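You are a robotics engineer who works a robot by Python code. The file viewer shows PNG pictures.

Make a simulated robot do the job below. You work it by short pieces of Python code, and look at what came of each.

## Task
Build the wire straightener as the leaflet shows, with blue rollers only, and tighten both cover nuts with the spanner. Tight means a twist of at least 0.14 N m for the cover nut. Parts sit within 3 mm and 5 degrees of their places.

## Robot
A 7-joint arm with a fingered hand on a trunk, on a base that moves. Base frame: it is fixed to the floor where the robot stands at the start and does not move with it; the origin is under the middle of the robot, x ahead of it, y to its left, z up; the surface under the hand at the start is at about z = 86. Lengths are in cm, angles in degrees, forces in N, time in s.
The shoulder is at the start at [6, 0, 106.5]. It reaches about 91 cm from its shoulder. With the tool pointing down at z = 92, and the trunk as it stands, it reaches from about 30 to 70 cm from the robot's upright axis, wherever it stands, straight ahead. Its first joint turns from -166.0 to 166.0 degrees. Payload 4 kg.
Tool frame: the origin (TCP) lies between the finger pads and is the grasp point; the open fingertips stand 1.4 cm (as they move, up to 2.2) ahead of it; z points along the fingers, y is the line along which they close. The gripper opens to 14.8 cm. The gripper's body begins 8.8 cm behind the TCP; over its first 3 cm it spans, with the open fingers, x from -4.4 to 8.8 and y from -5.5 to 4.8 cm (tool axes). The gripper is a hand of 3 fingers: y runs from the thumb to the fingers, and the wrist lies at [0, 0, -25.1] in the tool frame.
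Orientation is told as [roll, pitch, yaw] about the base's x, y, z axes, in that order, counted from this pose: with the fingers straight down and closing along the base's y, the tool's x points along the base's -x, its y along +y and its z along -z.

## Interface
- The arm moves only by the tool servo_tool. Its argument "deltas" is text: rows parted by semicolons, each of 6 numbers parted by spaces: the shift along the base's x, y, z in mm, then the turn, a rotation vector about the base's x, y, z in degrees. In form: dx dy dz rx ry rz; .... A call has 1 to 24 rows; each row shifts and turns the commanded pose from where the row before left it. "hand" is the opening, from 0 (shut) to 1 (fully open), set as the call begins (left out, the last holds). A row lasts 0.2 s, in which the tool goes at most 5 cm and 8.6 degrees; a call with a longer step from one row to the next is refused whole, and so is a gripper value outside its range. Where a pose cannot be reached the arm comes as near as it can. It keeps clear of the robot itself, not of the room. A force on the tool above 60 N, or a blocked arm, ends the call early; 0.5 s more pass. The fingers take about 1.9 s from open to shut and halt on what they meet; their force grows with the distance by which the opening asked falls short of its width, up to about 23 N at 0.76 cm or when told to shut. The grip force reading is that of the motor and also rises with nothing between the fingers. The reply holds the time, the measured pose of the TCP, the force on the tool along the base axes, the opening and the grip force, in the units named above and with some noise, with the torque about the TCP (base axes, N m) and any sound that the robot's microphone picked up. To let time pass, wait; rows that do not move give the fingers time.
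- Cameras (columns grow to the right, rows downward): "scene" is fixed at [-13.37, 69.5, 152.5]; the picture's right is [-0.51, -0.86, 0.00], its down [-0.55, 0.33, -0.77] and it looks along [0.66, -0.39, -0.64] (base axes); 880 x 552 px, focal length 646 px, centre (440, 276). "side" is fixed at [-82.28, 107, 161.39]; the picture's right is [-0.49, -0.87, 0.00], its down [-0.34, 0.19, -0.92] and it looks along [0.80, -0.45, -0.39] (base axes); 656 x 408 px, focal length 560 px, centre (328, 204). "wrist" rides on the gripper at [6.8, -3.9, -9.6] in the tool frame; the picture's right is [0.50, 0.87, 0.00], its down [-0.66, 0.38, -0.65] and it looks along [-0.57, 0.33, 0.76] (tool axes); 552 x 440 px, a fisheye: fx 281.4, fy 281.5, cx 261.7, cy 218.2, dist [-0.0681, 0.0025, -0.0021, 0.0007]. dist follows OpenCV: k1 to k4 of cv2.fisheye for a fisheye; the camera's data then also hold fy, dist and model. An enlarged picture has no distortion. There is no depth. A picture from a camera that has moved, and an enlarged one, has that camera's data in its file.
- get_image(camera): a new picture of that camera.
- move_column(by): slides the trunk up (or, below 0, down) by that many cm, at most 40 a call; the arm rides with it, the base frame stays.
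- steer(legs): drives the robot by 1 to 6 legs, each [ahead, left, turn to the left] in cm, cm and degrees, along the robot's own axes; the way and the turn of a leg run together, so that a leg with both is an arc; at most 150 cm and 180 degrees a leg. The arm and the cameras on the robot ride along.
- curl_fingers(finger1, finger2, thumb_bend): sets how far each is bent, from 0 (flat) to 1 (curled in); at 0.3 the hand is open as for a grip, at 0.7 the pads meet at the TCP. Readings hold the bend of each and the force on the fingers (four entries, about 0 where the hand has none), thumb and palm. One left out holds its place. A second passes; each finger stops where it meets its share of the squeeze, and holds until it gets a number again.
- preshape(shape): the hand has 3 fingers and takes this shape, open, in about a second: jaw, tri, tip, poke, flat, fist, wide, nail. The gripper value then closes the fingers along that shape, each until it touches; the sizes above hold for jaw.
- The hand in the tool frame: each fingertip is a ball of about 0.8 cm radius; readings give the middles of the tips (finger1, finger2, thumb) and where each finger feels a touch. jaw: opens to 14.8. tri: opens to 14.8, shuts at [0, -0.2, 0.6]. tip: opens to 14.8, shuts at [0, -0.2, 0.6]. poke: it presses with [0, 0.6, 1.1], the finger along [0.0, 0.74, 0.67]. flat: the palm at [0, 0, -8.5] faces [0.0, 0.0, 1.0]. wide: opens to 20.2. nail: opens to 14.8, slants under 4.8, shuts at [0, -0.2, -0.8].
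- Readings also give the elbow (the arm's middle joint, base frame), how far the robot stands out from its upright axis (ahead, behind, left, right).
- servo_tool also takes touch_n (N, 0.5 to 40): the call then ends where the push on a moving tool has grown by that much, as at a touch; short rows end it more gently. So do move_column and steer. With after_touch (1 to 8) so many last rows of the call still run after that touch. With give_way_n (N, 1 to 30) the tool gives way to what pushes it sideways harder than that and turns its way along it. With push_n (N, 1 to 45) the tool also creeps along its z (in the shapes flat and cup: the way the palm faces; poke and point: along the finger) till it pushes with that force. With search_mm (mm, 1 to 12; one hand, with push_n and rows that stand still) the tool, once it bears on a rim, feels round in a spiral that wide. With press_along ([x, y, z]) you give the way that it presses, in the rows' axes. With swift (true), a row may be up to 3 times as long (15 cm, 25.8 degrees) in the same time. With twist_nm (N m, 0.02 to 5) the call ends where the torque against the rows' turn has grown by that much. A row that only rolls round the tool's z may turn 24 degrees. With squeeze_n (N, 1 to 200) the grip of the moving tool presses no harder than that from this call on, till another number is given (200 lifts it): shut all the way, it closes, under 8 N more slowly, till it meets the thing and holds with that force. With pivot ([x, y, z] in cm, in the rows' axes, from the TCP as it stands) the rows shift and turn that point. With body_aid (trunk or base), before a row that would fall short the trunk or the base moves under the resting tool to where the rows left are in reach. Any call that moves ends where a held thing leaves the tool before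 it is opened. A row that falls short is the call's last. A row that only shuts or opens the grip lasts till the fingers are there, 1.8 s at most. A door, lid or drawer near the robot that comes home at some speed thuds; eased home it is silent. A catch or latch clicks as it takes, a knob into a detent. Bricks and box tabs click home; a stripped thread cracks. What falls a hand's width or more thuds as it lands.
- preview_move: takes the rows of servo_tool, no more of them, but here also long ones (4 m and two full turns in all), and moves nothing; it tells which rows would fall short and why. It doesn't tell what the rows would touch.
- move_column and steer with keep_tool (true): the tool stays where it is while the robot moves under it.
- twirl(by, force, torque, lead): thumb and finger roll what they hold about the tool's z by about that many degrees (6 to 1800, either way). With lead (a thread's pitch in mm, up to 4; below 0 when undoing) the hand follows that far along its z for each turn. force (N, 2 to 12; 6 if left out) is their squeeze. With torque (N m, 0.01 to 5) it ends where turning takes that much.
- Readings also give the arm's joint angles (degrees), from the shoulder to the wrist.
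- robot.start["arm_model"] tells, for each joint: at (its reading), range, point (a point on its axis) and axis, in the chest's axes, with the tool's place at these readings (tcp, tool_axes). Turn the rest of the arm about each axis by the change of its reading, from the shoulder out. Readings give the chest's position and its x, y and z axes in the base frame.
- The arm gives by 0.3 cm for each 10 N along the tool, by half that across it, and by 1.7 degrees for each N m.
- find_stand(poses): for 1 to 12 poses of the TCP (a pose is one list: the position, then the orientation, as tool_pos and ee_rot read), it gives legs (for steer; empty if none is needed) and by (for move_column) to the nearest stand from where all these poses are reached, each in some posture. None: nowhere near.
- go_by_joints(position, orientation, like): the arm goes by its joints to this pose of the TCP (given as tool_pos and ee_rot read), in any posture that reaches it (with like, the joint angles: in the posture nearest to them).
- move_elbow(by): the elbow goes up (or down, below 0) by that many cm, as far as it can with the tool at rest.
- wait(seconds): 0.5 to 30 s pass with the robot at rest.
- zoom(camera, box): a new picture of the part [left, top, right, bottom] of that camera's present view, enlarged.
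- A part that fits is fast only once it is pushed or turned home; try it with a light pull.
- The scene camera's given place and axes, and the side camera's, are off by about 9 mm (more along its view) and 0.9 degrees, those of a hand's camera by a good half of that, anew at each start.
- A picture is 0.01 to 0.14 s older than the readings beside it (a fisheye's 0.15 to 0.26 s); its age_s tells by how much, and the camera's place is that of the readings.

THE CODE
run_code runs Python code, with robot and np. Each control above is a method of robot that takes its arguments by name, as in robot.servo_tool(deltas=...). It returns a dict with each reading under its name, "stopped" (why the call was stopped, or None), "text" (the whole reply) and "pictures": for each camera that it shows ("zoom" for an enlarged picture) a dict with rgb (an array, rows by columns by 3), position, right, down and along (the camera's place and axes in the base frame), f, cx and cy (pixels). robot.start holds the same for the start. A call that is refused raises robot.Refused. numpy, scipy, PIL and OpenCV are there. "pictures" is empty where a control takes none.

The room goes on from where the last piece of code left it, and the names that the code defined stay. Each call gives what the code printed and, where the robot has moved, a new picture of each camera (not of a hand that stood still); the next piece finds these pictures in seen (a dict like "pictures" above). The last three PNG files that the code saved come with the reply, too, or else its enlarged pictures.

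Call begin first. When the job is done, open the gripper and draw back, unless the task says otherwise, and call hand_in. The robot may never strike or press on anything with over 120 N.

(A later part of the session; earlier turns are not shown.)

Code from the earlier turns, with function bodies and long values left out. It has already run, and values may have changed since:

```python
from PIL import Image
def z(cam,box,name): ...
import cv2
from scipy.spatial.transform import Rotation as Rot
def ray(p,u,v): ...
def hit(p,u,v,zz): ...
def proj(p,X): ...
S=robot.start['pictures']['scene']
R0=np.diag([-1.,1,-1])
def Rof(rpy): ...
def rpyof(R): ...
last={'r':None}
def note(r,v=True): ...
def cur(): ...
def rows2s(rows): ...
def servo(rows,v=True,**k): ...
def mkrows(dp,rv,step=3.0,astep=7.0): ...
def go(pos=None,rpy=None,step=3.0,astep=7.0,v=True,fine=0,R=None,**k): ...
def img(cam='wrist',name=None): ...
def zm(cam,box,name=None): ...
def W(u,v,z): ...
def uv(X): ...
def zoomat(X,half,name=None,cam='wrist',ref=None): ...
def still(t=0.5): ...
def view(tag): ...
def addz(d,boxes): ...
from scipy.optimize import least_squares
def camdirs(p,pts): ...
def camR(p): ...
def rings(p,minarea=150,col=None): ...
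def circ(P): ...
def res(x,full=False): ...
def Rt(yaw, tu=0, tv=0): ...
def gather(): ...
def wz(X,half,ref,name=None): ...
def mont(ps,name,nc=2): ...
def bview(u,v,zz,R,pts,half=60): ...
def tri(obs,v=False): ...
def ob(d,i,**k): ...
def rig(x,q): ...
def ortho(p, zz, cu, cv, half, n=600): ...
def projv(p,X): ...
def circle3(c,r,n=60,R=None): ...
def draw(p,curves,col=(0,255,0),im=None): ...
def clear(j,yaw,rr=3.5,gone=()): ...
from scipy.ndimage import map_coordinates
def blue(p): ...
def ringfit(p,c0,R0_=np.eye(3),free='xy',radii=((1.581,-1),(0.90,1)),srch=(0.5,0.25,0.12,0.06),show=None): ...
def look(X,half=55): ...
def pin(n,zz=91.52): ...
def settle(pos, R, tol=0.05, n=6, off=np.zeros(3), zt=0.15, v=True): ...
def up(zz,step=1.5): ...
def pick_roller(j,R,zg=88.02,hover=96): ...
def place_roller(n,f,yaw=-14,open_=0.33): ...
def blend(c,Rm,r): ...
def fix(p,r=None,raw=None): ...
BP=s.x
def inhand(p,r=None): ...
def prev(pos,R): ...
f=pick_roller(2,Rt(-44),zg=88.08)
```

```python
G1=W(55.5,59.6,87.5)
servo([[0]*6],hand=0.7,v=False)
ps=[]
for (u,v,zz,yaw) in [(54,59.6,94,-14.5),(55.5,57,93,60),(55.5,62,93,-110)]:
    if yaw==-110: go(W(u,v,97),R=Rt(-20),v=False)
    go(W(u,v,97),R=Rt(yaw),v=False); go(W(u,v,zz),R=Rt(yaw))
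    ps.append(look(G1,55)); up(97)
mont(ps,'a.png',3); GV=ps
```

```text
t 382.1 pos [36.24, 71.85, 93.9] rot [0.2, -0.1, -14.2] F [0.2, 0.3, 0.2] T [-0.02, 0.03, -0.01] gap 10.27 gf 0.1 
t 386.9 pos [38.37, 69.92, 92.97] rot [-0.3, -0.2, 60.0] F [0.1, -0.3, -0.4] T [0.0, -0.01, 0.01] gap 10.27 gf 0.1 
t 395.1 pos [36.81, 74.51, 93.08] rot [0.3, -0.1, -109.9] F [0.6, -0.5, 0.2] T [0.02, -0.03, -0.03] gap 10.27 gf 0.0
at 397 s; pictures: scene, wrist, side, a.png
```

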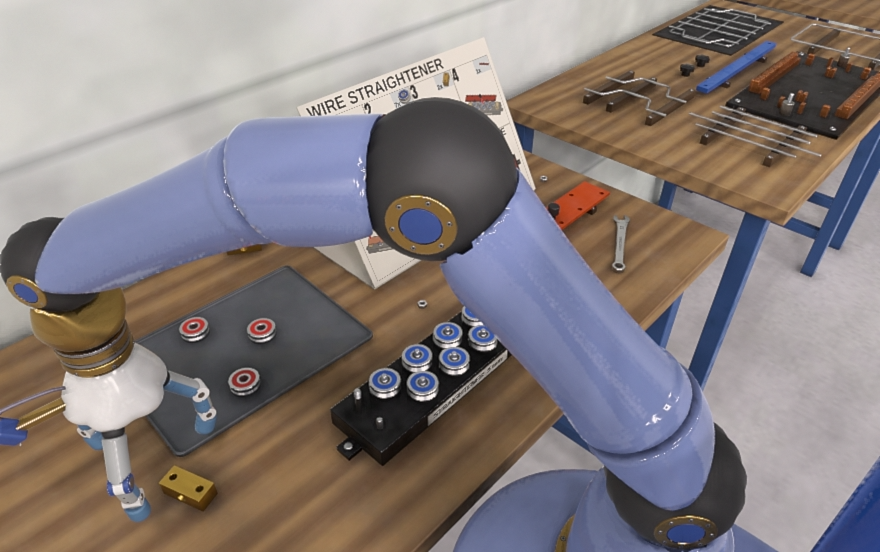

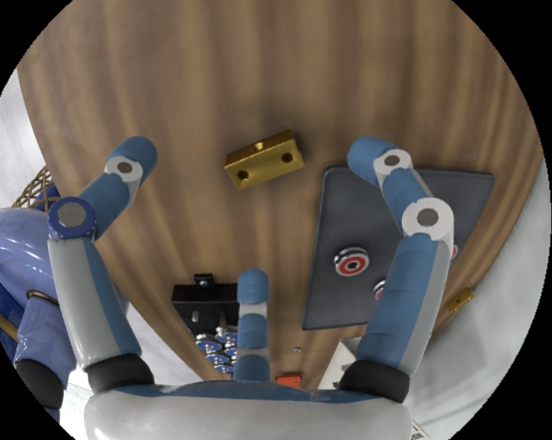

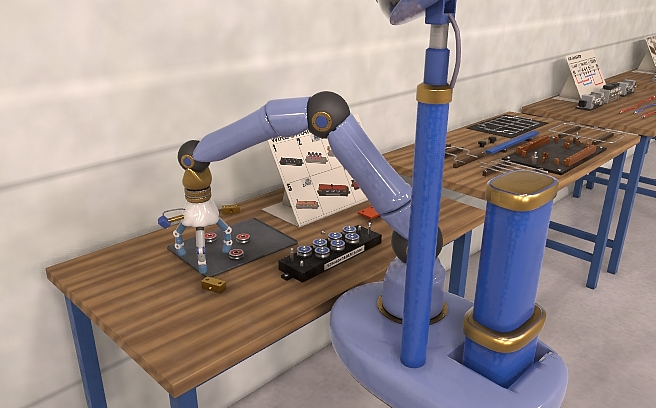

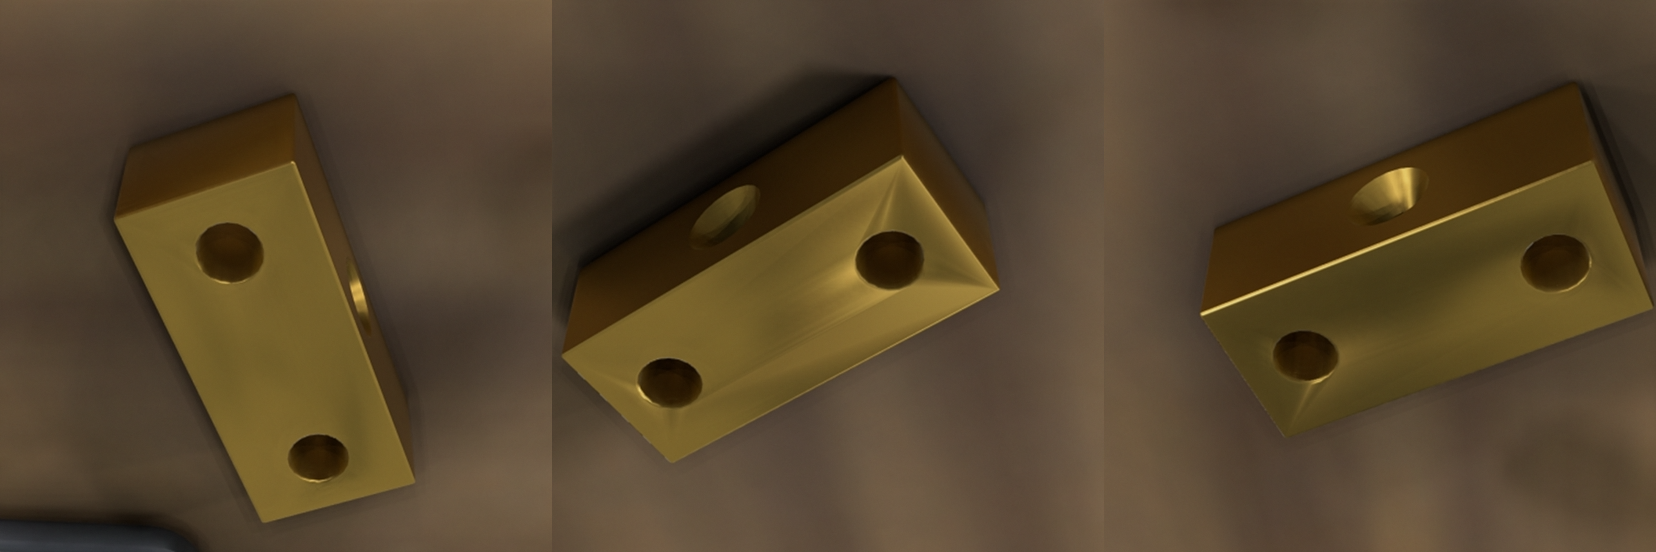

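```python
O=dict(hn=[(0,230,253),(1,338,260),(2,201,355)],hf=[(0,318,458),(1,118,383),(2,452,263)],
 nm=[(0,115,218),(1,351,156),(2,182,437)],np_=[(0,293,162),(1,447,290),(2,97,314)],fp=[(0,415,483),(1,120,463),(2,488,160)],fm=[(0,265,522),(1,11,355),(2,548,308)],
 bnp=[(0,295,93),(2,112,229)],bnm=[(0,130,148),(1,341,76)])
Q={}
for n,o in O.items():
    X,e=tri([(GV[i],(a,b)) for i,a,b in o]); Q[n]=X; print(n,uv(X),e)
N=np.linalg.norm
print(N(Q['hn']-Q['hf']),N(Q['nm']-Q['np_']),N(Q['fp']-Q['fm']),N(Q['nm']-Q['fm']),N(Q['np_']-Q['fp']))
dd=Q['hf']-Q['hn']; print(np.degrees(np.arctan2(dd[1],dd[0])))
print(N(hit(GV[0],196,253,Q['hn'][2])-hit(GV[0],264,253,Q['hn'][2])))
```

```text
hn [54.407 58.953 88.212] [0.043, 0.037, 0.073]
hf [57.979 60.22  88.216] [0.04, 0.018, 0.054]
nm [53.903 57.428 88.22 ] [0.031, 0.033, 0.06]
np_ [53.065 59.815 88.218] [0.039, 0.04, 0.074]
fp [58.464 61.756 88.204] [0.05, 0.022, 0.066]
fm [59.302 59.358 88.213] [0.045, 0.029, 0.044]
bnp [53.039 59.846 86.132] [0.044, 0.044]
bnm [53.957 57.398 86.066] [0.007, 0.007]
3.790425433588138 2.5294969793538504 2.5400813917914227 5.734194232806532 5.737402337287818
35.02657197987671
0.9303794493318938
at 397 s; pictures: none, as the robot has not moved
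```

```python
def seg(a,b,n,m=0.08):
    a=np.array(a,float);b=np.array(b,float); t=np.linspace(m,1-m,n)[:,None]
    return a+(b-a)*t, np.tile((b-a)/N(b-a),(n,1))
def cseg(c,r,n,a0=0,a1=360):
    t=np.radians(np.linspace(a0,a1,n,endpoint=False))
    return np.array(c,float)+r*np.c_[np.cos(t),np.sin(t),0*t], np.c_[-np.sin(t),np.cos(t),0*t]
def model(parts): return np.vstack([a for a,b in parts]),np.vstack([b for a,b in parts])
def edgefit(ps,M,c,Rr,free=(0,1,2,3,4,5),srch=(20,10,6,4),thr=6,mask=None,show=None,prior=None,v=False):
    # ps: list of pictures; M: (points,tangents) in object frame; returns centre, rotation
    if isinstance(ps,dict): ps=[ps]
    P,T=M; c=np.array(c,float); Rr=Rr.copy(); free=list(free)
    IM=[cv2.GaussianBlur(p['rgb'].astype(np.float32),(0,0),1.0) for p in ps]
    for sr in srch:
        E=[]
        for p,im in zip(ps,IM):
            X=c+P@Rr.T; q=projv(p,X); q2=projv(p,X+0.01*T@Rr.T); t=q2-q; t/=N(t,axis=1)[:,None]; n=np.c_[-t[:,1],t[:,0]]
            s=np.arange(-sr-1,sr+1.01,0.5); G=q[:,None,:]+s[None,:,None]*n[:,None,:]-0.5
            val=np.stack([map_coordinates(im[...,k],[G[...,1],G[...,0]],order=1,mode='nearest') for k in range(3)],-1)
            g=N(val[:,4:]-val[:,:-4],axis=2); ss=s[2:-2]
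            i=(g*np.exp(-0.5*(ss/(0.9*sr))**2)).argmax(1); ar=np.arange(len(P))
            ok=(g[ar,i]>thr)&(q.min(1)>3)&(q[:,0]<im.shape[1]-3)&(q[:,1]<im.shape[0]-3)&(i>0)&(i<len(ss)-1)
            fing=((val[...,2]-val[...,0])>25)
            ok&=~fing[ar[:,None],np.clip(i[:,None]+2+np.arange(-6,7),0,len(s)-1)].any(1)
            if mask is not None: ok&=mask(p,q,X)
            E.append((p,P[ok],(q+n*ss[i][:,None])[ok],n[ok]))
        def unp(x):
            y=np.zeros(6); y[free]=x
            return c+y[:3],Rot.from_rotvec(y[3:],degrees=True).as_matrix()@Rr
        def f(x):
            cc,R_=unp(x)
            return np.concatenate([((projv(p,cc+Pk@R_.T)-qk)*nk).sum(1) for p,Pk,qk,nk in E])
        so=least_squares(f,np.zeros(len(free)),loss='cauchy',f_scale=max(0.7,sr/6)); c,Rr=unp(so.x)
    out=dict(c=c,R=Rr,n=len(so.fun),inl=int((abs(so.fun)<1.2).sum()),med=float(np.median(abs(so.fun))),yaw=float(np.degrees(np.arctan2(Rr[1,0],Rr[0,0]))))
    if show:
        ims=[]
        for p in ps:
            im=p['rgb'].copy()
            for q in projv(p,c+P@Rr.T)-0.5: cv2.circle(im,(int(q[0]*16),int(q[1]*16)),14,(0,255,0),-1,cv2.LINE_AA,4)
            ims.append(im)
        mont(ims,show,min(3,len(ims)))
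    return out
def Rz(a): return Rot.from_euler('z',a,degrees=True).as_matrix()
gl,gw=2.87,1.27
GM=model([seg((-gl,-gw,0),(gl,-gw,0),30),seg((-gl,gw,0),(gl,gw,0),30),seg((gl,-gw,0),(gl,gw,0),14),seg((-gl,-gw,0),(-gl,gw,0),14),cseg((1.9,0,0),0.46,24),cseg((-1.9,0,0),0.46,24)])
for p in GV:
    g=edgefit(p,GM,(Q['hn']+Q['hf'])/2,Rz(35),srch=(10,6,4)); print(uv(g['c']),g['R'][:,2],g['yaw'],g['n'],g['inl'],g['med'])
gc=(Q['hn']+Q['hf'])/2; yaw=-145; Rg=Rt(yaw)
go([gc[0],gc[1],95],R=Rg,hand=0.42)
go(gc+Rg@[0,0.69,0]+[0,0,2.6],R=Rg,step=1.5)
p=look(gc,70); g=edgefit(p,GM,gc,Rz(35),free=(0,1,5),show='a.png'); print(g['c']-gc,g['yaw'],g['n'],g['inl'],g['med'])
```

```text
[56.119 59.585 88.404] [0.007 0.017 1.   ] 34.87458937468428 136 133 0.03288746581373583
[56.212 59.545 88.241] [ 0.016 -0.012  1.   ] 35.56360683275449 136 132 0.38504132262687785
[56.143 59.627 88.261] [ 0.009 -0.006  1.   ] 35.20560666284439 136 117 0.41236049841139955
t 398.2 pos [38.05, 72.22, 95.1] rot [0.3, 0.3, -144.8] F [-0.3, 0.7, -0.1] T [0.02, -0.01, 0.0] gap 6.14 gf 0.0 
t 399.2 pos [38.58, 72.19, 90.66] rot [-0.3, -0.1, -145.2] F [0.6, -0.2, -0.7] T [0.0, -0.01, 0.02] gap 6.2 gf 0.0 
[0.072 0.101 0.   ] 35.010635184177346 136 127 0.43989359846830567
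at 400 s; pictures: scene, wrist, side, a.png
```

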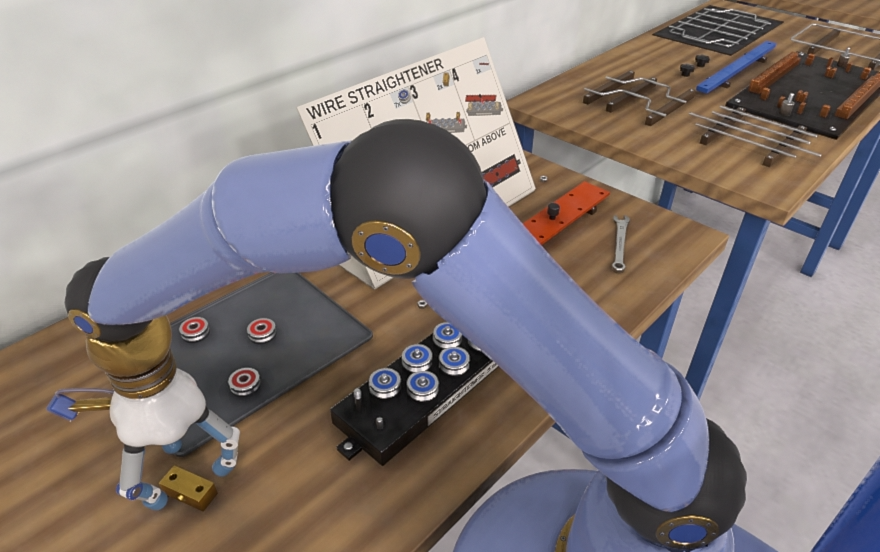

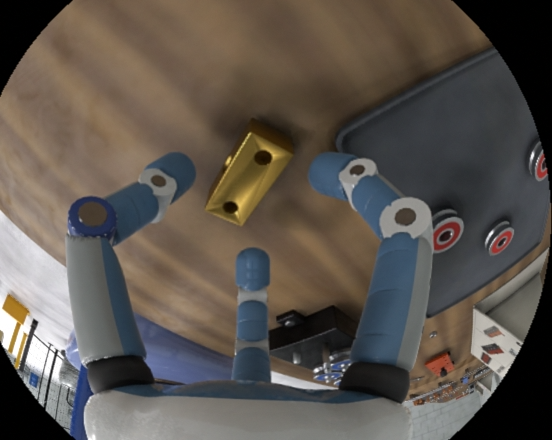

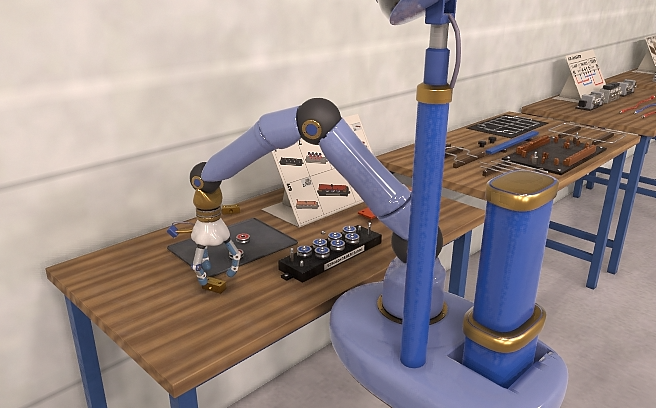

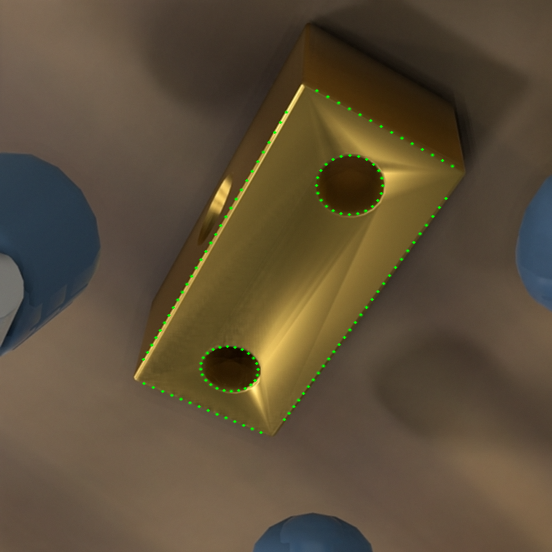

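```python
gc=g['c'].copy(); gy=g['yaw']; Rg=Rt(gy-180)
servo([[0]*6],hand=0.345,v=False)
tp=gc+Rg@[0,0.78,0]
settle([tp[0],tp[1],90.0],Rg)
r=servo(mkrows([0,0,88.12-cur()[0][2]],[0,0,0],0.25),touch_n=2.5); print(r['finger forces'])
assert cur()[0][2]<88.35
r=servo([[0]*6]*3,hand=0,squeeze_n=14,v=False); r=still(1.0); print(r['text'])
def ghand(p,ct0=(0,-0.69,-0.1),R0_=None,show='h.png',srch=(25,14,8,4)):
    pos,Rc=p['ptool'],p['Rtool']
    g=edgefit(p,GM,pos+Rc@np.array(ct0),Rc@(R0 if R0_ is None else R0_),free=(0,1,5),srch=srch)
    g=edgefit(p,GM,g['c'],g['R'],srch=(8,6,4,3),show=show)
    g['ct']=Rc.T@(g['c']-pos); g['Rt']=Rc.T@g['R']
    print('in hand',g['ct'],Rot.from_matrix(g['Rt']@R0).as_rotvec(degrees=True),g['n'],g['inl'],round(g['med'],2))
    return g
p=look(cur()[0],75); g=ghand(p,show='a.png')
```

```text
settled err [ 0.005  0.039 -0.07 ] rot [0.3, 0.2, -144.8] n 3
t 404.6 pos [38.82, 71.77, 88.12] rot [0.3, 0.2, -144.8] F [0.4, -0.4, 0.0] T [-0.03, 0.0, -0.01] gap 5.18 gf 0.1 
[0.0, 0.0, 0.1, 0.0, 0.1, 0.0]
t: 407.3
tool_pos: [38.84, 71.79, 88.09]
ee_rot: [0.3, 0.2, -144.8]
force: [0.0, -0.9, 0.5]
mean force: [0.08, -0.21, 0.23]
ft_torque: [-0.01, 0.02, 0.02]
finger_gap: 3.05
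gripper_force: 14.4
shape: tri
bend: [0.7, 0.69, 0.59]
finger forces: [9.6, 7.5, 0.0, 0.0, 16.5, 0.0]
fingertips: [[0.82, 0.75, 0.3], [-0.93, 0.81, 0.17], [-0.02, -2.86, 0.68]]
touch: [[0.78, 0.28, 0.41], [-0.91, 0.34, 0.43], [-0.05, -2.2, 0.58]]
joint angles: [-39.8, 36.4, -12.7, 94.6, 9.6, 49.9, 93.1]
elbow: [17.76, 54.65, 131.44]
trunk travel left (down, up): [-49.7, 9.3]
robot x, y, heading: [-1.87, 34.63, 15.1]
stands out: [56.3, 33.5, 33.9, 32.6]
chest position: [-1.76, 34.73, 106.18]
chest axes: [[0.966, 0.2587, -0.0001], [-0.2587, 0.966, -0.0001], [0.0001, 0.0001, 1.0]]
in hand [-0.015 -1.106 -0.209] [-1.173  0.311  0.285] 120 112 0.46
at 408 s; pictures: scene, wrist, side, a.png
```

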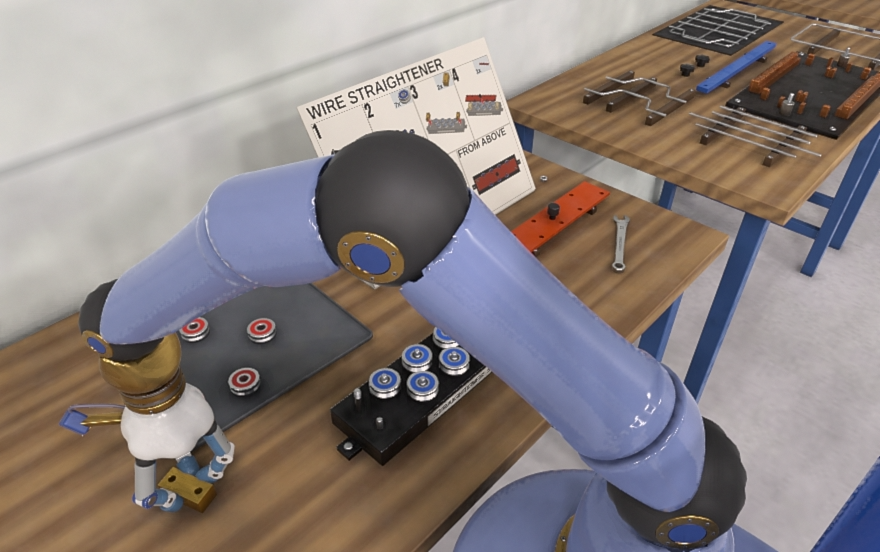

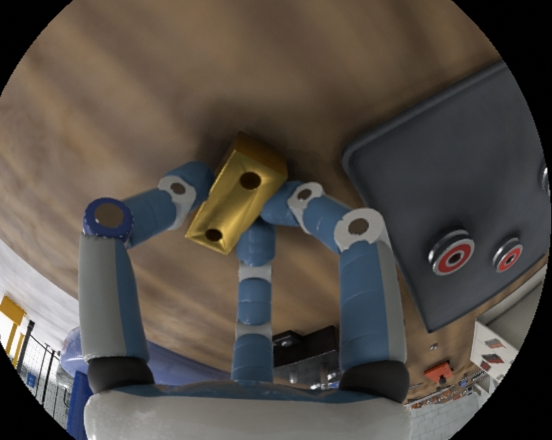

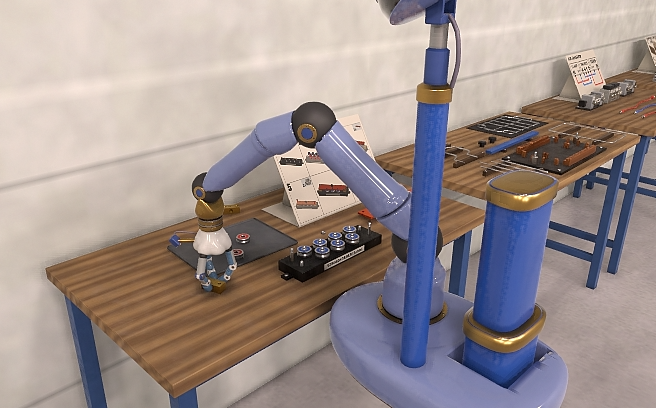

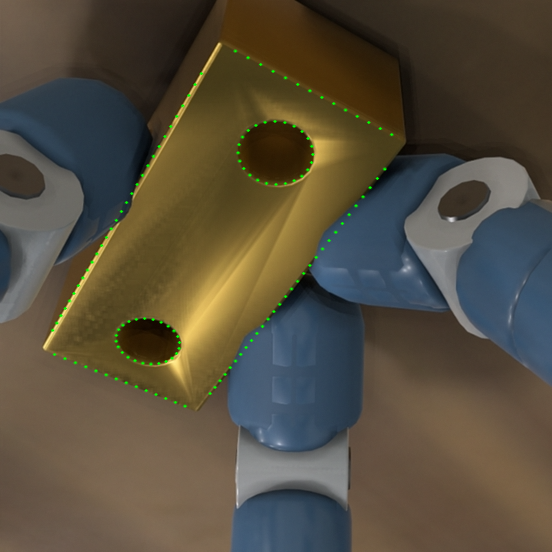

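```python
r=servo([[0,0,3,0,0,0]]*3+[[0,0,10,0,0,0]]*2)
p=look(cur()[0],75); g=ghand(p,ct0=g['ct']); print(last['r']['fingertips'],last['r']['finger forces'],last['r']['mean force'])
up(99)
BY=BP[2]
def gpos(side,zz): return np.r_[rig(BP,(0,13.5*side)),zz]
go(gpos(-1,100),R=Rt(BY-180),astep=5)
p=look(cur()[0],75); g=ghand(p,ct0=g['ct']); print(last['r']['fingertips'],last['r']['finger forces'],last['r']['joint angles'])
```

```text
t 409.2 pos [38.9, 71.82, 91.09] rot [0.3, 0.2, -144.8] F [0.1, 0.1, -2.2] T [-0.05, -0.02, 0.03] gap 3.1 gf 13.7 
in hand [-0.049 -1.151 -0.207] [-2.425  1.374  1.063] 121 113 0.5
[[0.82, 0.75, 0.3], [-1.05, 0.68, 0.33], [0.06, -2.94, 0.59]] [9.4, 7.9, 0.0, 0.0, 17.5, 0.1] [-0.18, 0.05, -2.37]
t 415.1 pos [42.62, 24.64, 99.99] rot [0.2, -0.2, -163.9] F [0.6, 0.7, -2.3] T [-0.04, 0.01, 0.01] gap 3.1 gf 14.1 
in hand [-0.099 -1.127 -0.109] [-1.641  1.527  1.739] 119 110 0.43
[[0.82, 0.75, 0.3], [-1.18, 0.63, 0.27], [0.06, -2.94, 0.59]] [9.4, 7.9, 0.0, 0.0, 17.4, 0.0] [-2.0, 15.1, -39.2, 108.2, 10.7, 60.5, 47.3]
at 416 s; pictures: scene, wrist, side, h.png
```

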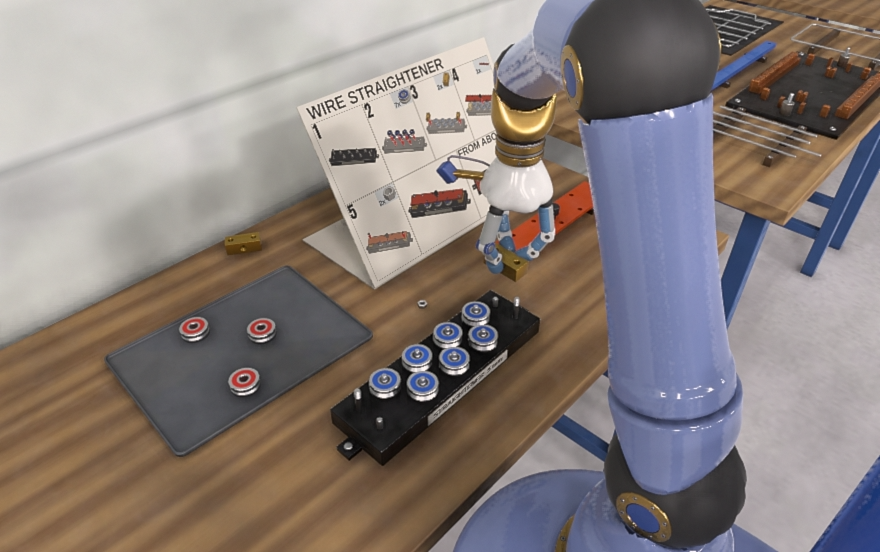

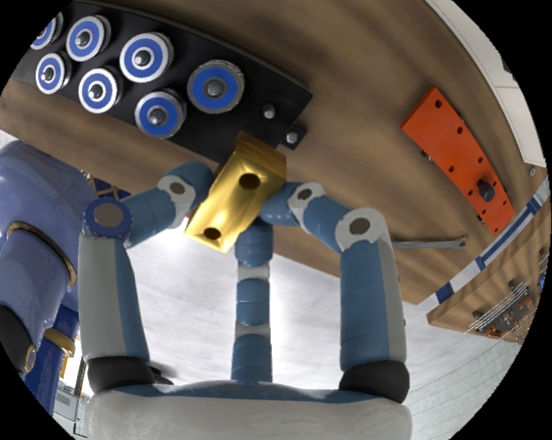

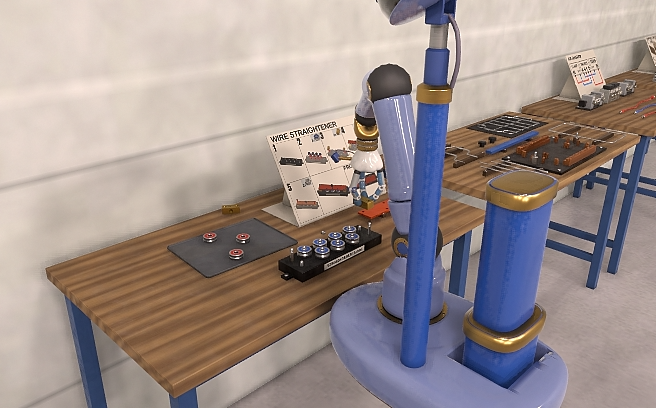

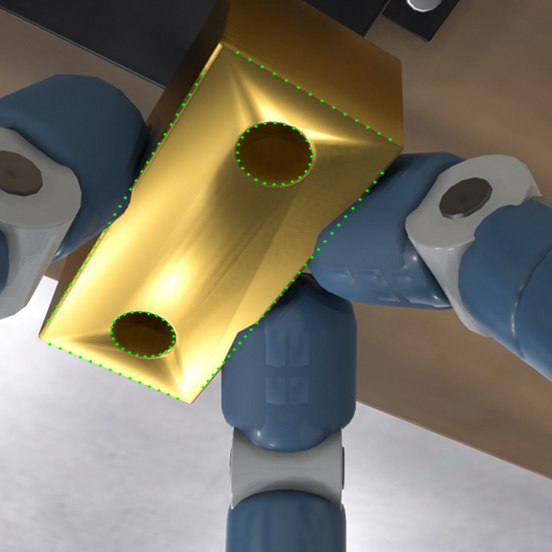

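```python
gh=2.13
GTOP=[seg((-gl,-gw,0),(gl,-gw,0),30),seg((-gl,gw,0),(gl,gw,0),30),seg((gl,-gw,0),(gl,gw,0),14),seg((-gl,-gw,0),(-gl,gw,0),14),cseg((1.9,0,0),0.46,24),cseg((-1.9,0,0),0.46,24)]
GM2=model(GTOP+[seg((-gl,-gw,-gh),(-gl,gw,-gh),14),seg((-gl,-gw,-gh),(gl,-gw,-gh),24),seg((-gl,gw,0),(-gl,gw,-gh),10),seg((-gl,-gw,0),(-gl,-gw,-gh),10)])
def ghand2(g,show='h.png',half=80):
    pos,Rc=cur(); p=look(pos+Rc@(g['ct']+[0,0,0.8]),half); pos,Rc=p['ptool'],p['Rtool']
    g=edgefit(p,GM2,pos+Rc@g['ct'],Rc@g['Rt'],srch=(10,6,4,3),show=show)
    g['ct']=Rc.T@(g['c']-pos); g['Rt']=Rc.T@g['R']; g['p']=p
    print('in hand',g['ct'],Rot.from_matrix(g['Rt']@R0).as_rotvec(degrees=True),g['n'],g['inl'],round(g['med'],2),'| world tilt',g['R'][:,2],'yaw',round(g['yaw'],2))
    return g
g=ghand2(g)
Rq=Rz(BY-180)@g['Rt'].T; off=g['ct']+g['Rt']@[0,0,-gh]
go(gpos(-1,93.6)-Rq@off,R=Rq,step=1.5)
g=ghand2(g); Rq=Rz(BY-180)@g['Rt'].T; off=g['ct']+g['Rt']@[0,0,-gh]
settle(gpos(-1,92.95),Rq,off=off,tol=0.04)
g=ghand2(g); p=g['p']
im=draw(p,[circle3(pin('DR',90.2),0.27),circle3(pin('SR',92.56),0.3),circle3(pin('B4',90.82),1.6),circle3(pin('DR',88.87),0.4),circle3(pin('SR',88.87),0.4)]); Image.fromarray(im).save('a.png')
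c=proj(S,gpos(-1,92)); zm('scene',[c[0]-55,c[1]-45,c[0]+55,c[1]+30],'b.png')
```

```text
in hand [-0.053 -1.145 -0.17 ] [-2.032  2.109  1.464] 166 160 0.45 | world tilt [-0.043  0.028  0.999] yaw -165.29
t 417.3 pos [43.19, 23.46, 95.39] rot [-2.0, -1.9, -162.5] F [-0.3, 0.7, -2.7] T [-0.03, 0.0, 0.04] gap 3.1 gf 14.7 
in hand [-0.05  -1.148 -0.169] [-2.113  2.16   1.429] 167 159 0.35 | world tilt [-0.003  0.001  1.   ] yaw -163.94
settled err [-0.1   -0.196 -0.075] rot [-2.2, -2.2, -162.4] n 5
in hand [-0.051 -1.148 -0.167] [-2.167  2.119  1.403] 167 157 0.1 | world tilt [ 0.002 -0.     1.   ] yaw -163.94
at 422 s; pictures: scene, wrist, side, h.png, a.png, b.png
```

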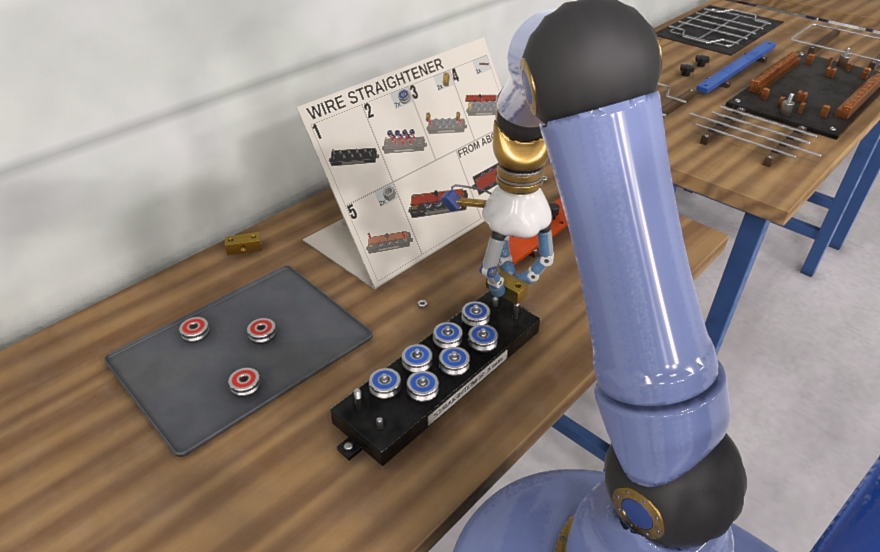

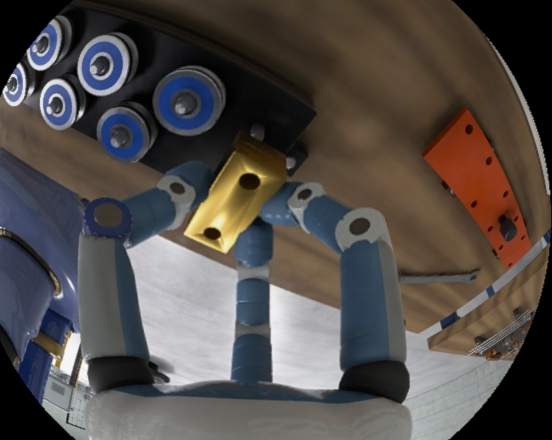

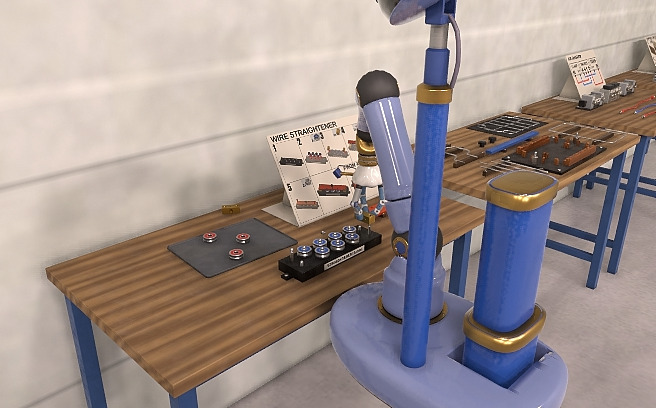

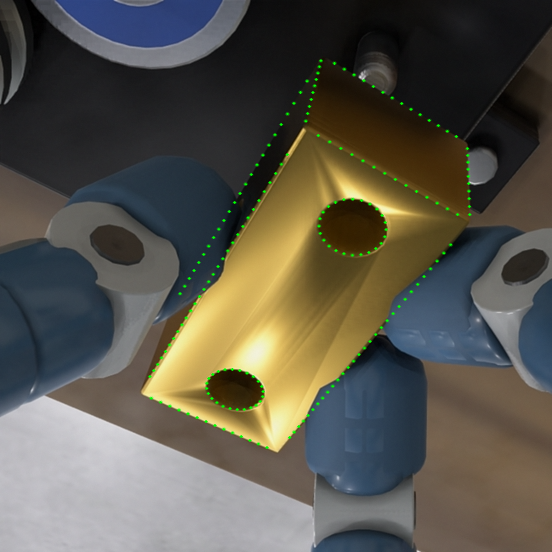

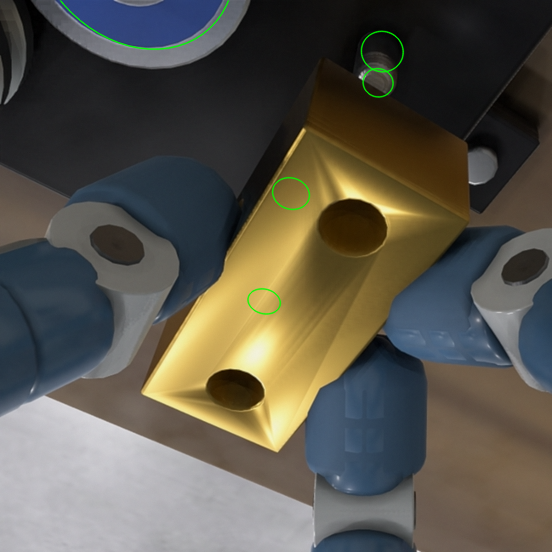

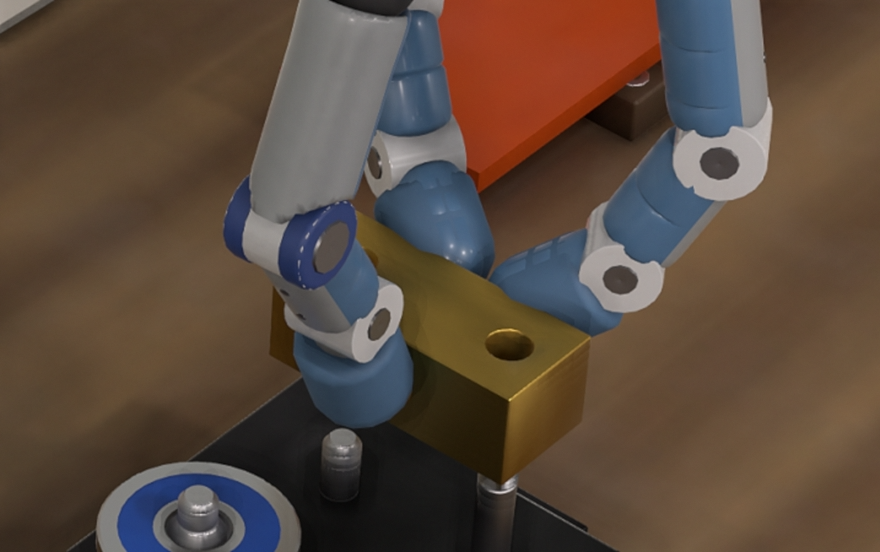

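```python
RN=['B1','B2','B3','B4','F1','F2','F3']
def ringobs(p,c,sr=0.3):
    Bm=p.get('Bm')
    if Bm is None:
        im=p['rgb'].astype(np.float32)
        if p.get('model')!='fisheye': im=cv2.GaussianBlur(im,(0,0),0.8)
        Bm=p['Bm']=(im[...,2]-im[...,0],np.clip((im[...,2]-im[...,1])/(im[...,2]+10),0,1))
    t=np.linspace(0,2*np.pi,48,endpoint=False); e=np.c_[np.cos(t),np.sin(t),0*t]; s=np.linspace(-sr,sr,41)
    P=c+((1.597+s)[None,:,None]*e[:,None,:]); q=projv(p,P.reshape(-1,3))-0.5
    val=map_coordinates(Bm[0],[q[:,1],q[:,0]],order=1,cval=0).reshape(48,41); rel=map_coordinates(Bm[1],[q[:,1],q[:,0]],order=1,cval=0).reshape(48,41)
    out=[]
    for a in range(48):
        hi=val[a,:6].mean(); lo=val[a,-6:].mean()
        if rel[a,:6].mean()>0.33 and rel[a,-6:].mean()<0.15 and hi-lo>50:
            fr=np.clip((val[a]-lo)/(hi-lo),0,1).mean()
            X=c+e[a]*(1.597-sr+2*sr*fr); d=X-p['position']; out.append(d/N(d))
    return np.array(out).reshape(-1,3)
def localize(ps,v=True):
    # apparent shift of the assembly in this picture's frame
    if isinstance(ps,dict): ps=[ps]
    sh=np.zeros(3)
    for it in range(3):
        E=[(p,pin(n,90.82),ringobs(p,pin(n,90.82)+sh)) for p in ps for n in RN]; E=[e for e in E if len(e[2])>8]
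        def f(x):
            o=[]
            for p,c,DD in E:
                cc=c+x[:3]; P=p['position']+DD*((cc[2]-p['position'][2])/DD[:,2])[:,None]
                o.append(N(P-cc,axis=1)-1.597-x[3])
            return np.r_[np.concatenate(o),x[2]*0.3,x[3]*2]
        so=least_squares(f,np.r_[sh,0],loss='cauchy',f_scale=0.03); sh=so.x[:3]
    if v: print('assembly seen shifted',so.x,'rings',len(E),'pts',len(so.fun),'med',np.median(abs(so.fun)).round(3))
    return sh
def campos_true():
    still(0.5); ref=fix(img('wrist')); sh=localize(ref,False)
    return ref['ptool']-sh, np.array(last['r']['tool_pos']), ref['ptool']
a0=campos_true(); print(a0)
for dx,dy in [(0,0),(-0.4,0),(-0.4,0),(0,-0.4),(0,-0.4),(0,-0.4),(0,-0.4),(0.4,0),(0.4,0),(-0.4,0),(-0.4,0)]:
    servo([[dx,dy,0,0,0,0],[0]*6],v=False); a=campos_true(); print(dx,dy,'vision',(a[0]-a0[0])*10,'reading',(a[1]-a0[1])*10)
```

```text
(array([43.196, 23.596, 94.826]), array([43.2 , 23.7 , 94.93]), array([43.201, 23.699, 94.872]))
0 0 vision [ 0.015 -0.024  0.035] reading [-0.1  0.   0. ]
-0.4 0 vision [-0.023 -0.01  -0.023] reading [-0.1  0.   0. ]
-0.4 0 vision [ 0.003  0.001 -0.006] reading [0. 0. 0.]
0 -0.4 vision [-0.346 -0.808  0.932] reading [-0.1 -2.2 -0.3]
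0 -0.4 vision [-0.333 -0.804  0.945] reading [-0.1 -2.2 -0.3]
0 -0.4 vision [-0.73  -1.647  0.936] reading [-0.7 -3.1 -0.5]
0 -0.4 vision [-0.684 -1.663 -0.242] reading [-0.6 -3.  -2.1]
0.4 0 vision [-0.653 -1.67  -0.206] reading [-0.5 -3.  -2.1]
0.4 0 vision [-0.656 -1.667 -0.208] reading [-0.5 -3.  -2.1]
-0.4 0 vision [-0.683 -1.676 -0.227] reading [-0.6 -3.  -2.1]
-0.4 0 vision [-0.68  -1.649 -0.231] reading [-0.6 -3.  -2.1]
at 434 s; pictures: scene, wrist, side
```

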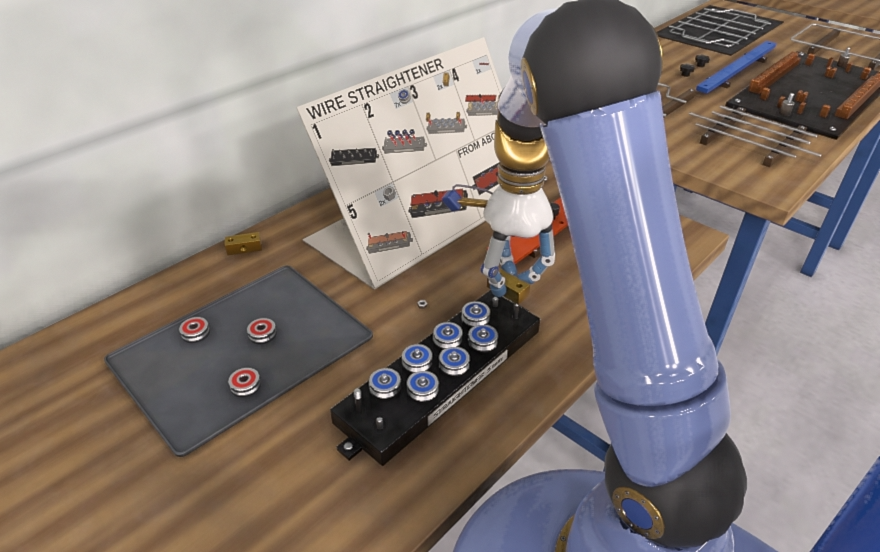

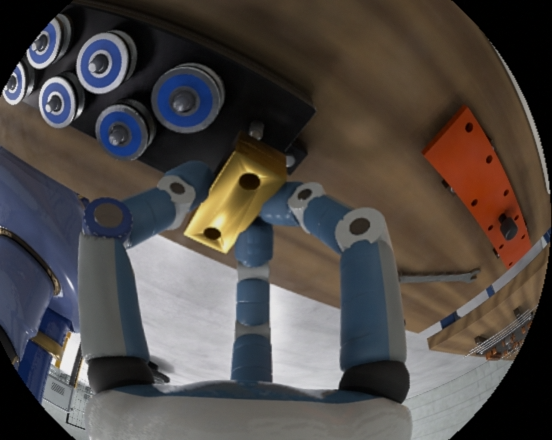

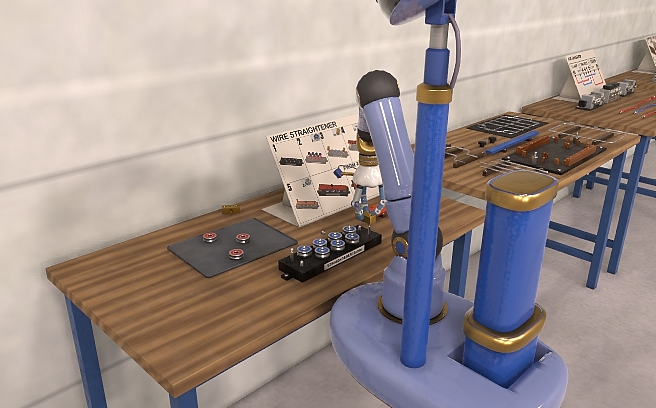

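```python
def vpose():
    still(0.5); ref=fix(img('wrist')); sh=localize(ref,False)
    return ref['ptool']-sh,ref['Rtool']
def vsettle(pos,R,off=np.zeros(3),tol=0.04,n=8,zt=0.15):
    for i in range(n):
        p,Rc=vpose(); e=np.asarray(pos)-(p+Rc@off); rv=Rot.from_matrix(R@Rc.T).as_rotvec(degrees=True)
        if (N(e[:2])<tol and abs(e[2])<zt and N(rv)<0.5) or i==n-1: break
        if abs(e[2])<zt*0.7: e[2]=0
        gr=1 if N(rv)>1 else (0.7 if N(rv)>0.35 else 0)
        servo(mkrows(e*(1 if N(e)>0.15 else 0.8),rv*gr,1.5,5)+[[0]*6],v=False)
    print('vsettle err',e,'rot err',rv,'n',i); return e
off=g['ct']+g['Rt']@[0,0,-gh]
vsettle(gpos(-1,92.8),Rq,off=off)
for k in range(3):
    r=servo([[0,0,-1.5,0,0,0]]*4,touch_n=4)
    p,Rc=vpose(); print('bottom off',p+Rc@off-gpos(-1,0),last['r']['mean force'])
    if r['stopped']: break
```

```text
vsettle err [-0.02  -0.013  0.094] rot err [-0.185 -0.218  0.016] n 6
t 441.1 pos [43.18, 23.45, 94.1] rot [-2.5, -2.2, -162.5] F [0.8, 0.4, -2.2] T [-0.06, 0.0, -0.01] gap 3.1 gf 13.7 
bottom off [-0.008  0.094 92.16 ] [0.56, -0.36, -2.16]
t 442.7 pos [43.05, 23.61, 93.5] rot [-2.3, -2.2, -162.5] F [0.7, 0.8, 0.0] T [0.01, 0.0, 0.02] gap 3.1 gf 14.0 
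bottom off [ 0.026  0.011 91.656] [0.14, 0.5, -0.73]
t 444.3 pos [43.22, 23.58, 93.47] rot [-2.4, -2.2, -162.5] F [0.2, 0.4, -2.7] T [-0.02, -0.04, 0.02] gap 3.15 gf 14.4 STOP:stopped in row 3: the force on the tool changed by as much as was asked; the commanded pose now lies on the row's line, as far along as the tool got
bottom off [ 0.016  0.016 91.559] [0.35, 0.27, -2.19]
at 445 s; pictures: scene, wrist, side
```

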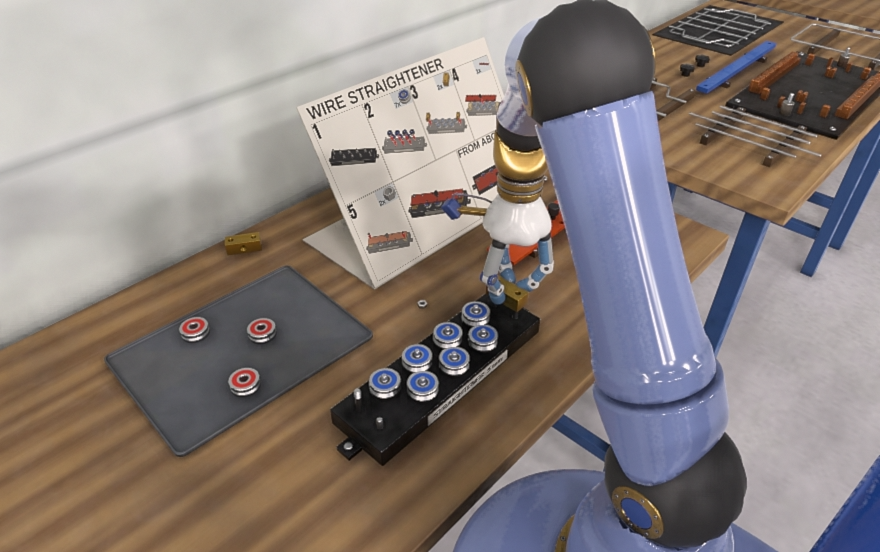

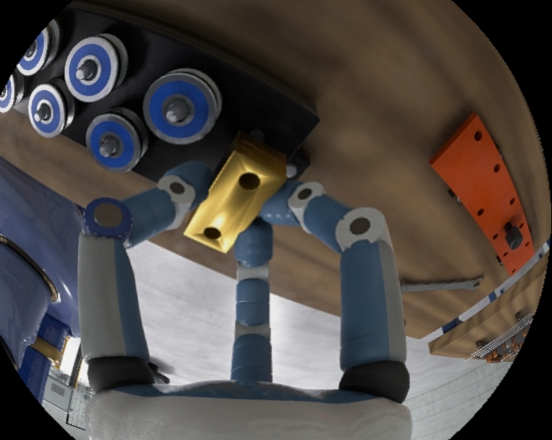

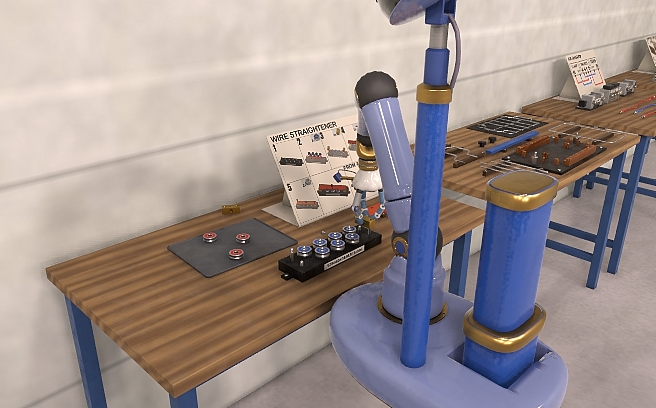

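```python
g=ghand2(g)
c=proj(S,gpos(-1,92)); zm('scene',[c[0]-55,c[1]-45,c[0]+55,c[1]+30],'b.png')
print(last['r']['text'])
```

```text
in hand [-0.051 -1.158 -0.148] [-1.971  2.342  1.364] 158 146 0.28 | world tilt [-0.001 -0.008  1.   ] yaw -163.9
t: 445.3
tool_pos: [43.18, 23.58, 93.49]
ee_rot: [-2.4, -2.1, -162.5]
force: [0.0, 0.6, -2.9]
mean force: [0.6, 0.24, -2.74]
ft_torque: [-0.01, -0.03, -0.01]
finger_gap: 3.15
gripper_force: 13.9
shape: tri
bend: [0.7, 0.68, 0.59]
finger forces: [9.5, 8.0, 0.0, 0.0, 17.5, 0.0]
fingertips: [[0.86, 0.67, 0.26], [-1.18, 0.63, 0.27], [0.06, -2.94, 0.59]]
touch: [[0.9, 0.17, 0.5], [-1.06, 0.25, 0.54], [0.03, -2.37, 0.61]]
joint angles: [4.2, 24.4, -35.9, 108.8, 17.5, 55.6, 38.9]
elbow: [20.64, 37.53, 135.28]
trunk travel left (down, up): [-49.7, 9.3]
robot x, y, heading: [-1.87, 34.63, 15.1]
stands out: [50.3, 33.5, 33.9, 32.6]
chest position: [-1.75, 34.71, 106.15]
chest axes: [[0.966, 0.2587, -0.0002], [-0.2587, 0.966, 0.0], [0.0002, 0.0, 1.0]]
at 445 s; pictures: scene, wrist, side, h.png, b.png
```

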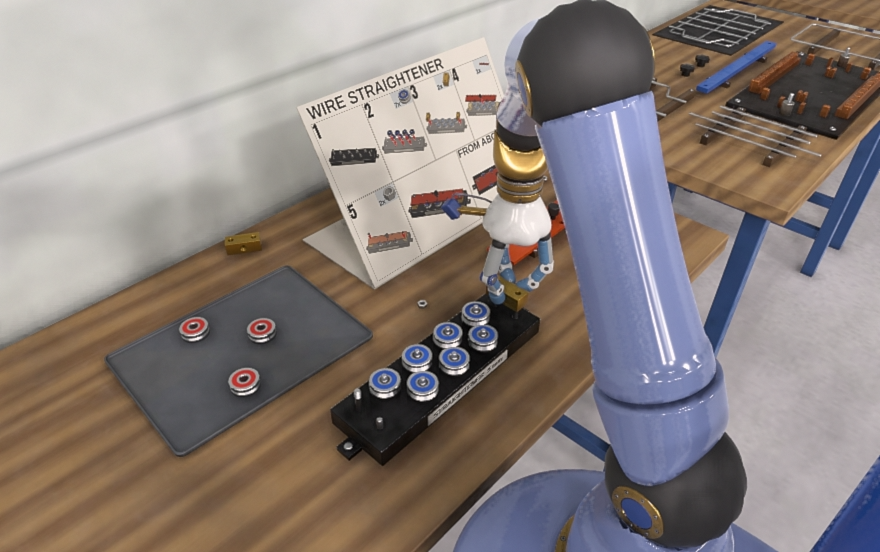

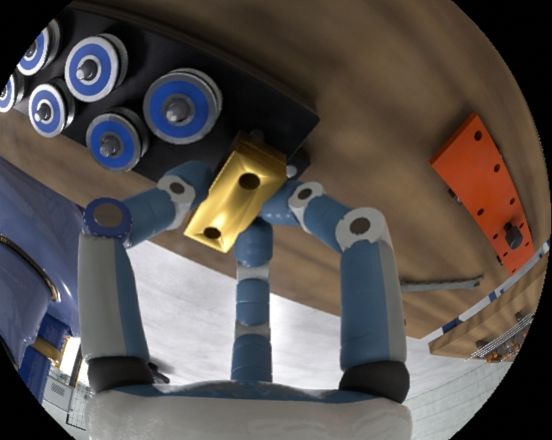

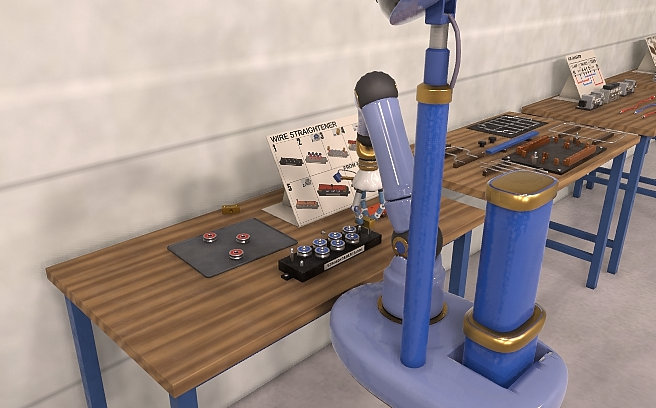

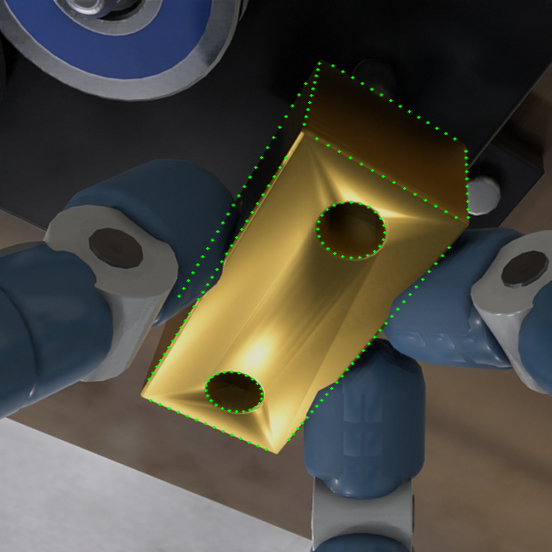

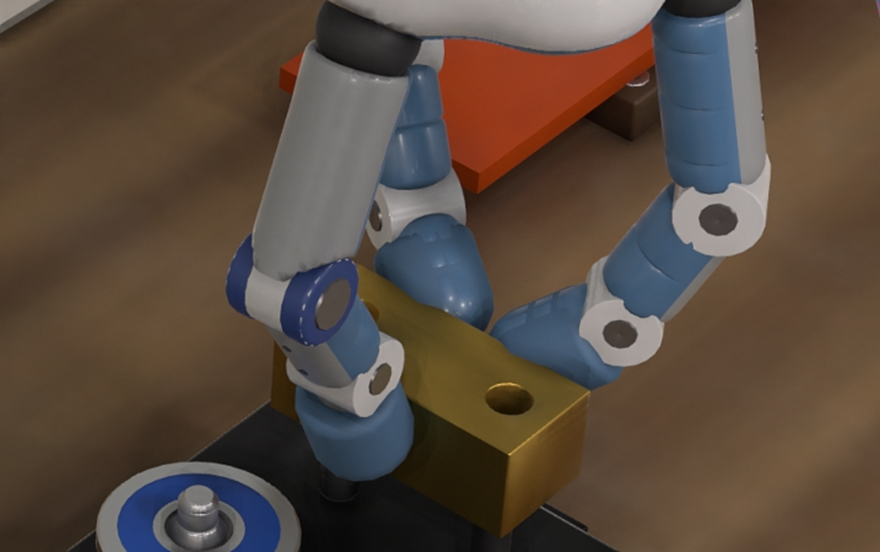

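```python
for k in range(4):
    r=servo([[0,0,-1.5,0,0,0]]*4,touch_n=7,give_way_n=1.5)
    p,Rc=vpose(); print('bottom off',p+Rc@off-gpos(-1,0),last['r']['mean force'],last['r']['ft_torque'])
    if r['stopped']: break
g=ghand2(g)
```

```text
t 446.4 pos [43.13, 23.6, 92.95] rot [-2.4, -2.2, -162.6] F [1.8, 1.7, -0.4] T [0.07, 0.0, -0.05] gap 2.9 gf 14.0 
bottom off [-0.005  0.061 91.023] [1.45, 2.18, -1.49] [0.02, -0.01, -0.06]
t 448.0 pos [43.08, 23.54, 92.35] rot [-2.4, -2.2, -162.7] F [1.6, 2.0, -0.8] T [0.09, 0.01, -0.07] gap 2.9 gf 14.1 
bottom off [ 0.01   0.069 90.45 ] [0.87, 2.74, -1.21] [0.05, -0.01, -0.03]
t 449.8 pos [43.03, 23.59, 91.75] rot [-2.5, -2.2, -162.4] F [0.7, 2.5, -2.1] T [0.02, 0.01, -0.05] gap 2.89 gf 14.0 
bottom off [-0.021  0.118 89.816] [0.58, 2.63, -1.62] [0.04, -0.02, -0.03]
t 451.5 pos [43.09, 23.65, 91.09] rot [-2.5, -2.2, -162.4] F [0.4, 3.1, -0.7] T [0.08, -0.01, -0.01] gap 2.89 gf 14.6 
bottom off [-0.02   0.105 89.183] [1.19, 3.18, -1.33] [0.07, 0.02, -0.03]
in hand [-0.031 -1.062 -0.159] [-3.375  2.36   1.587] 134 111 0.46 | world tilt [-0.007  0.016  1.   ] yaw -164.03
at 453 s; pictures: scene, wrist, side, h.png
```

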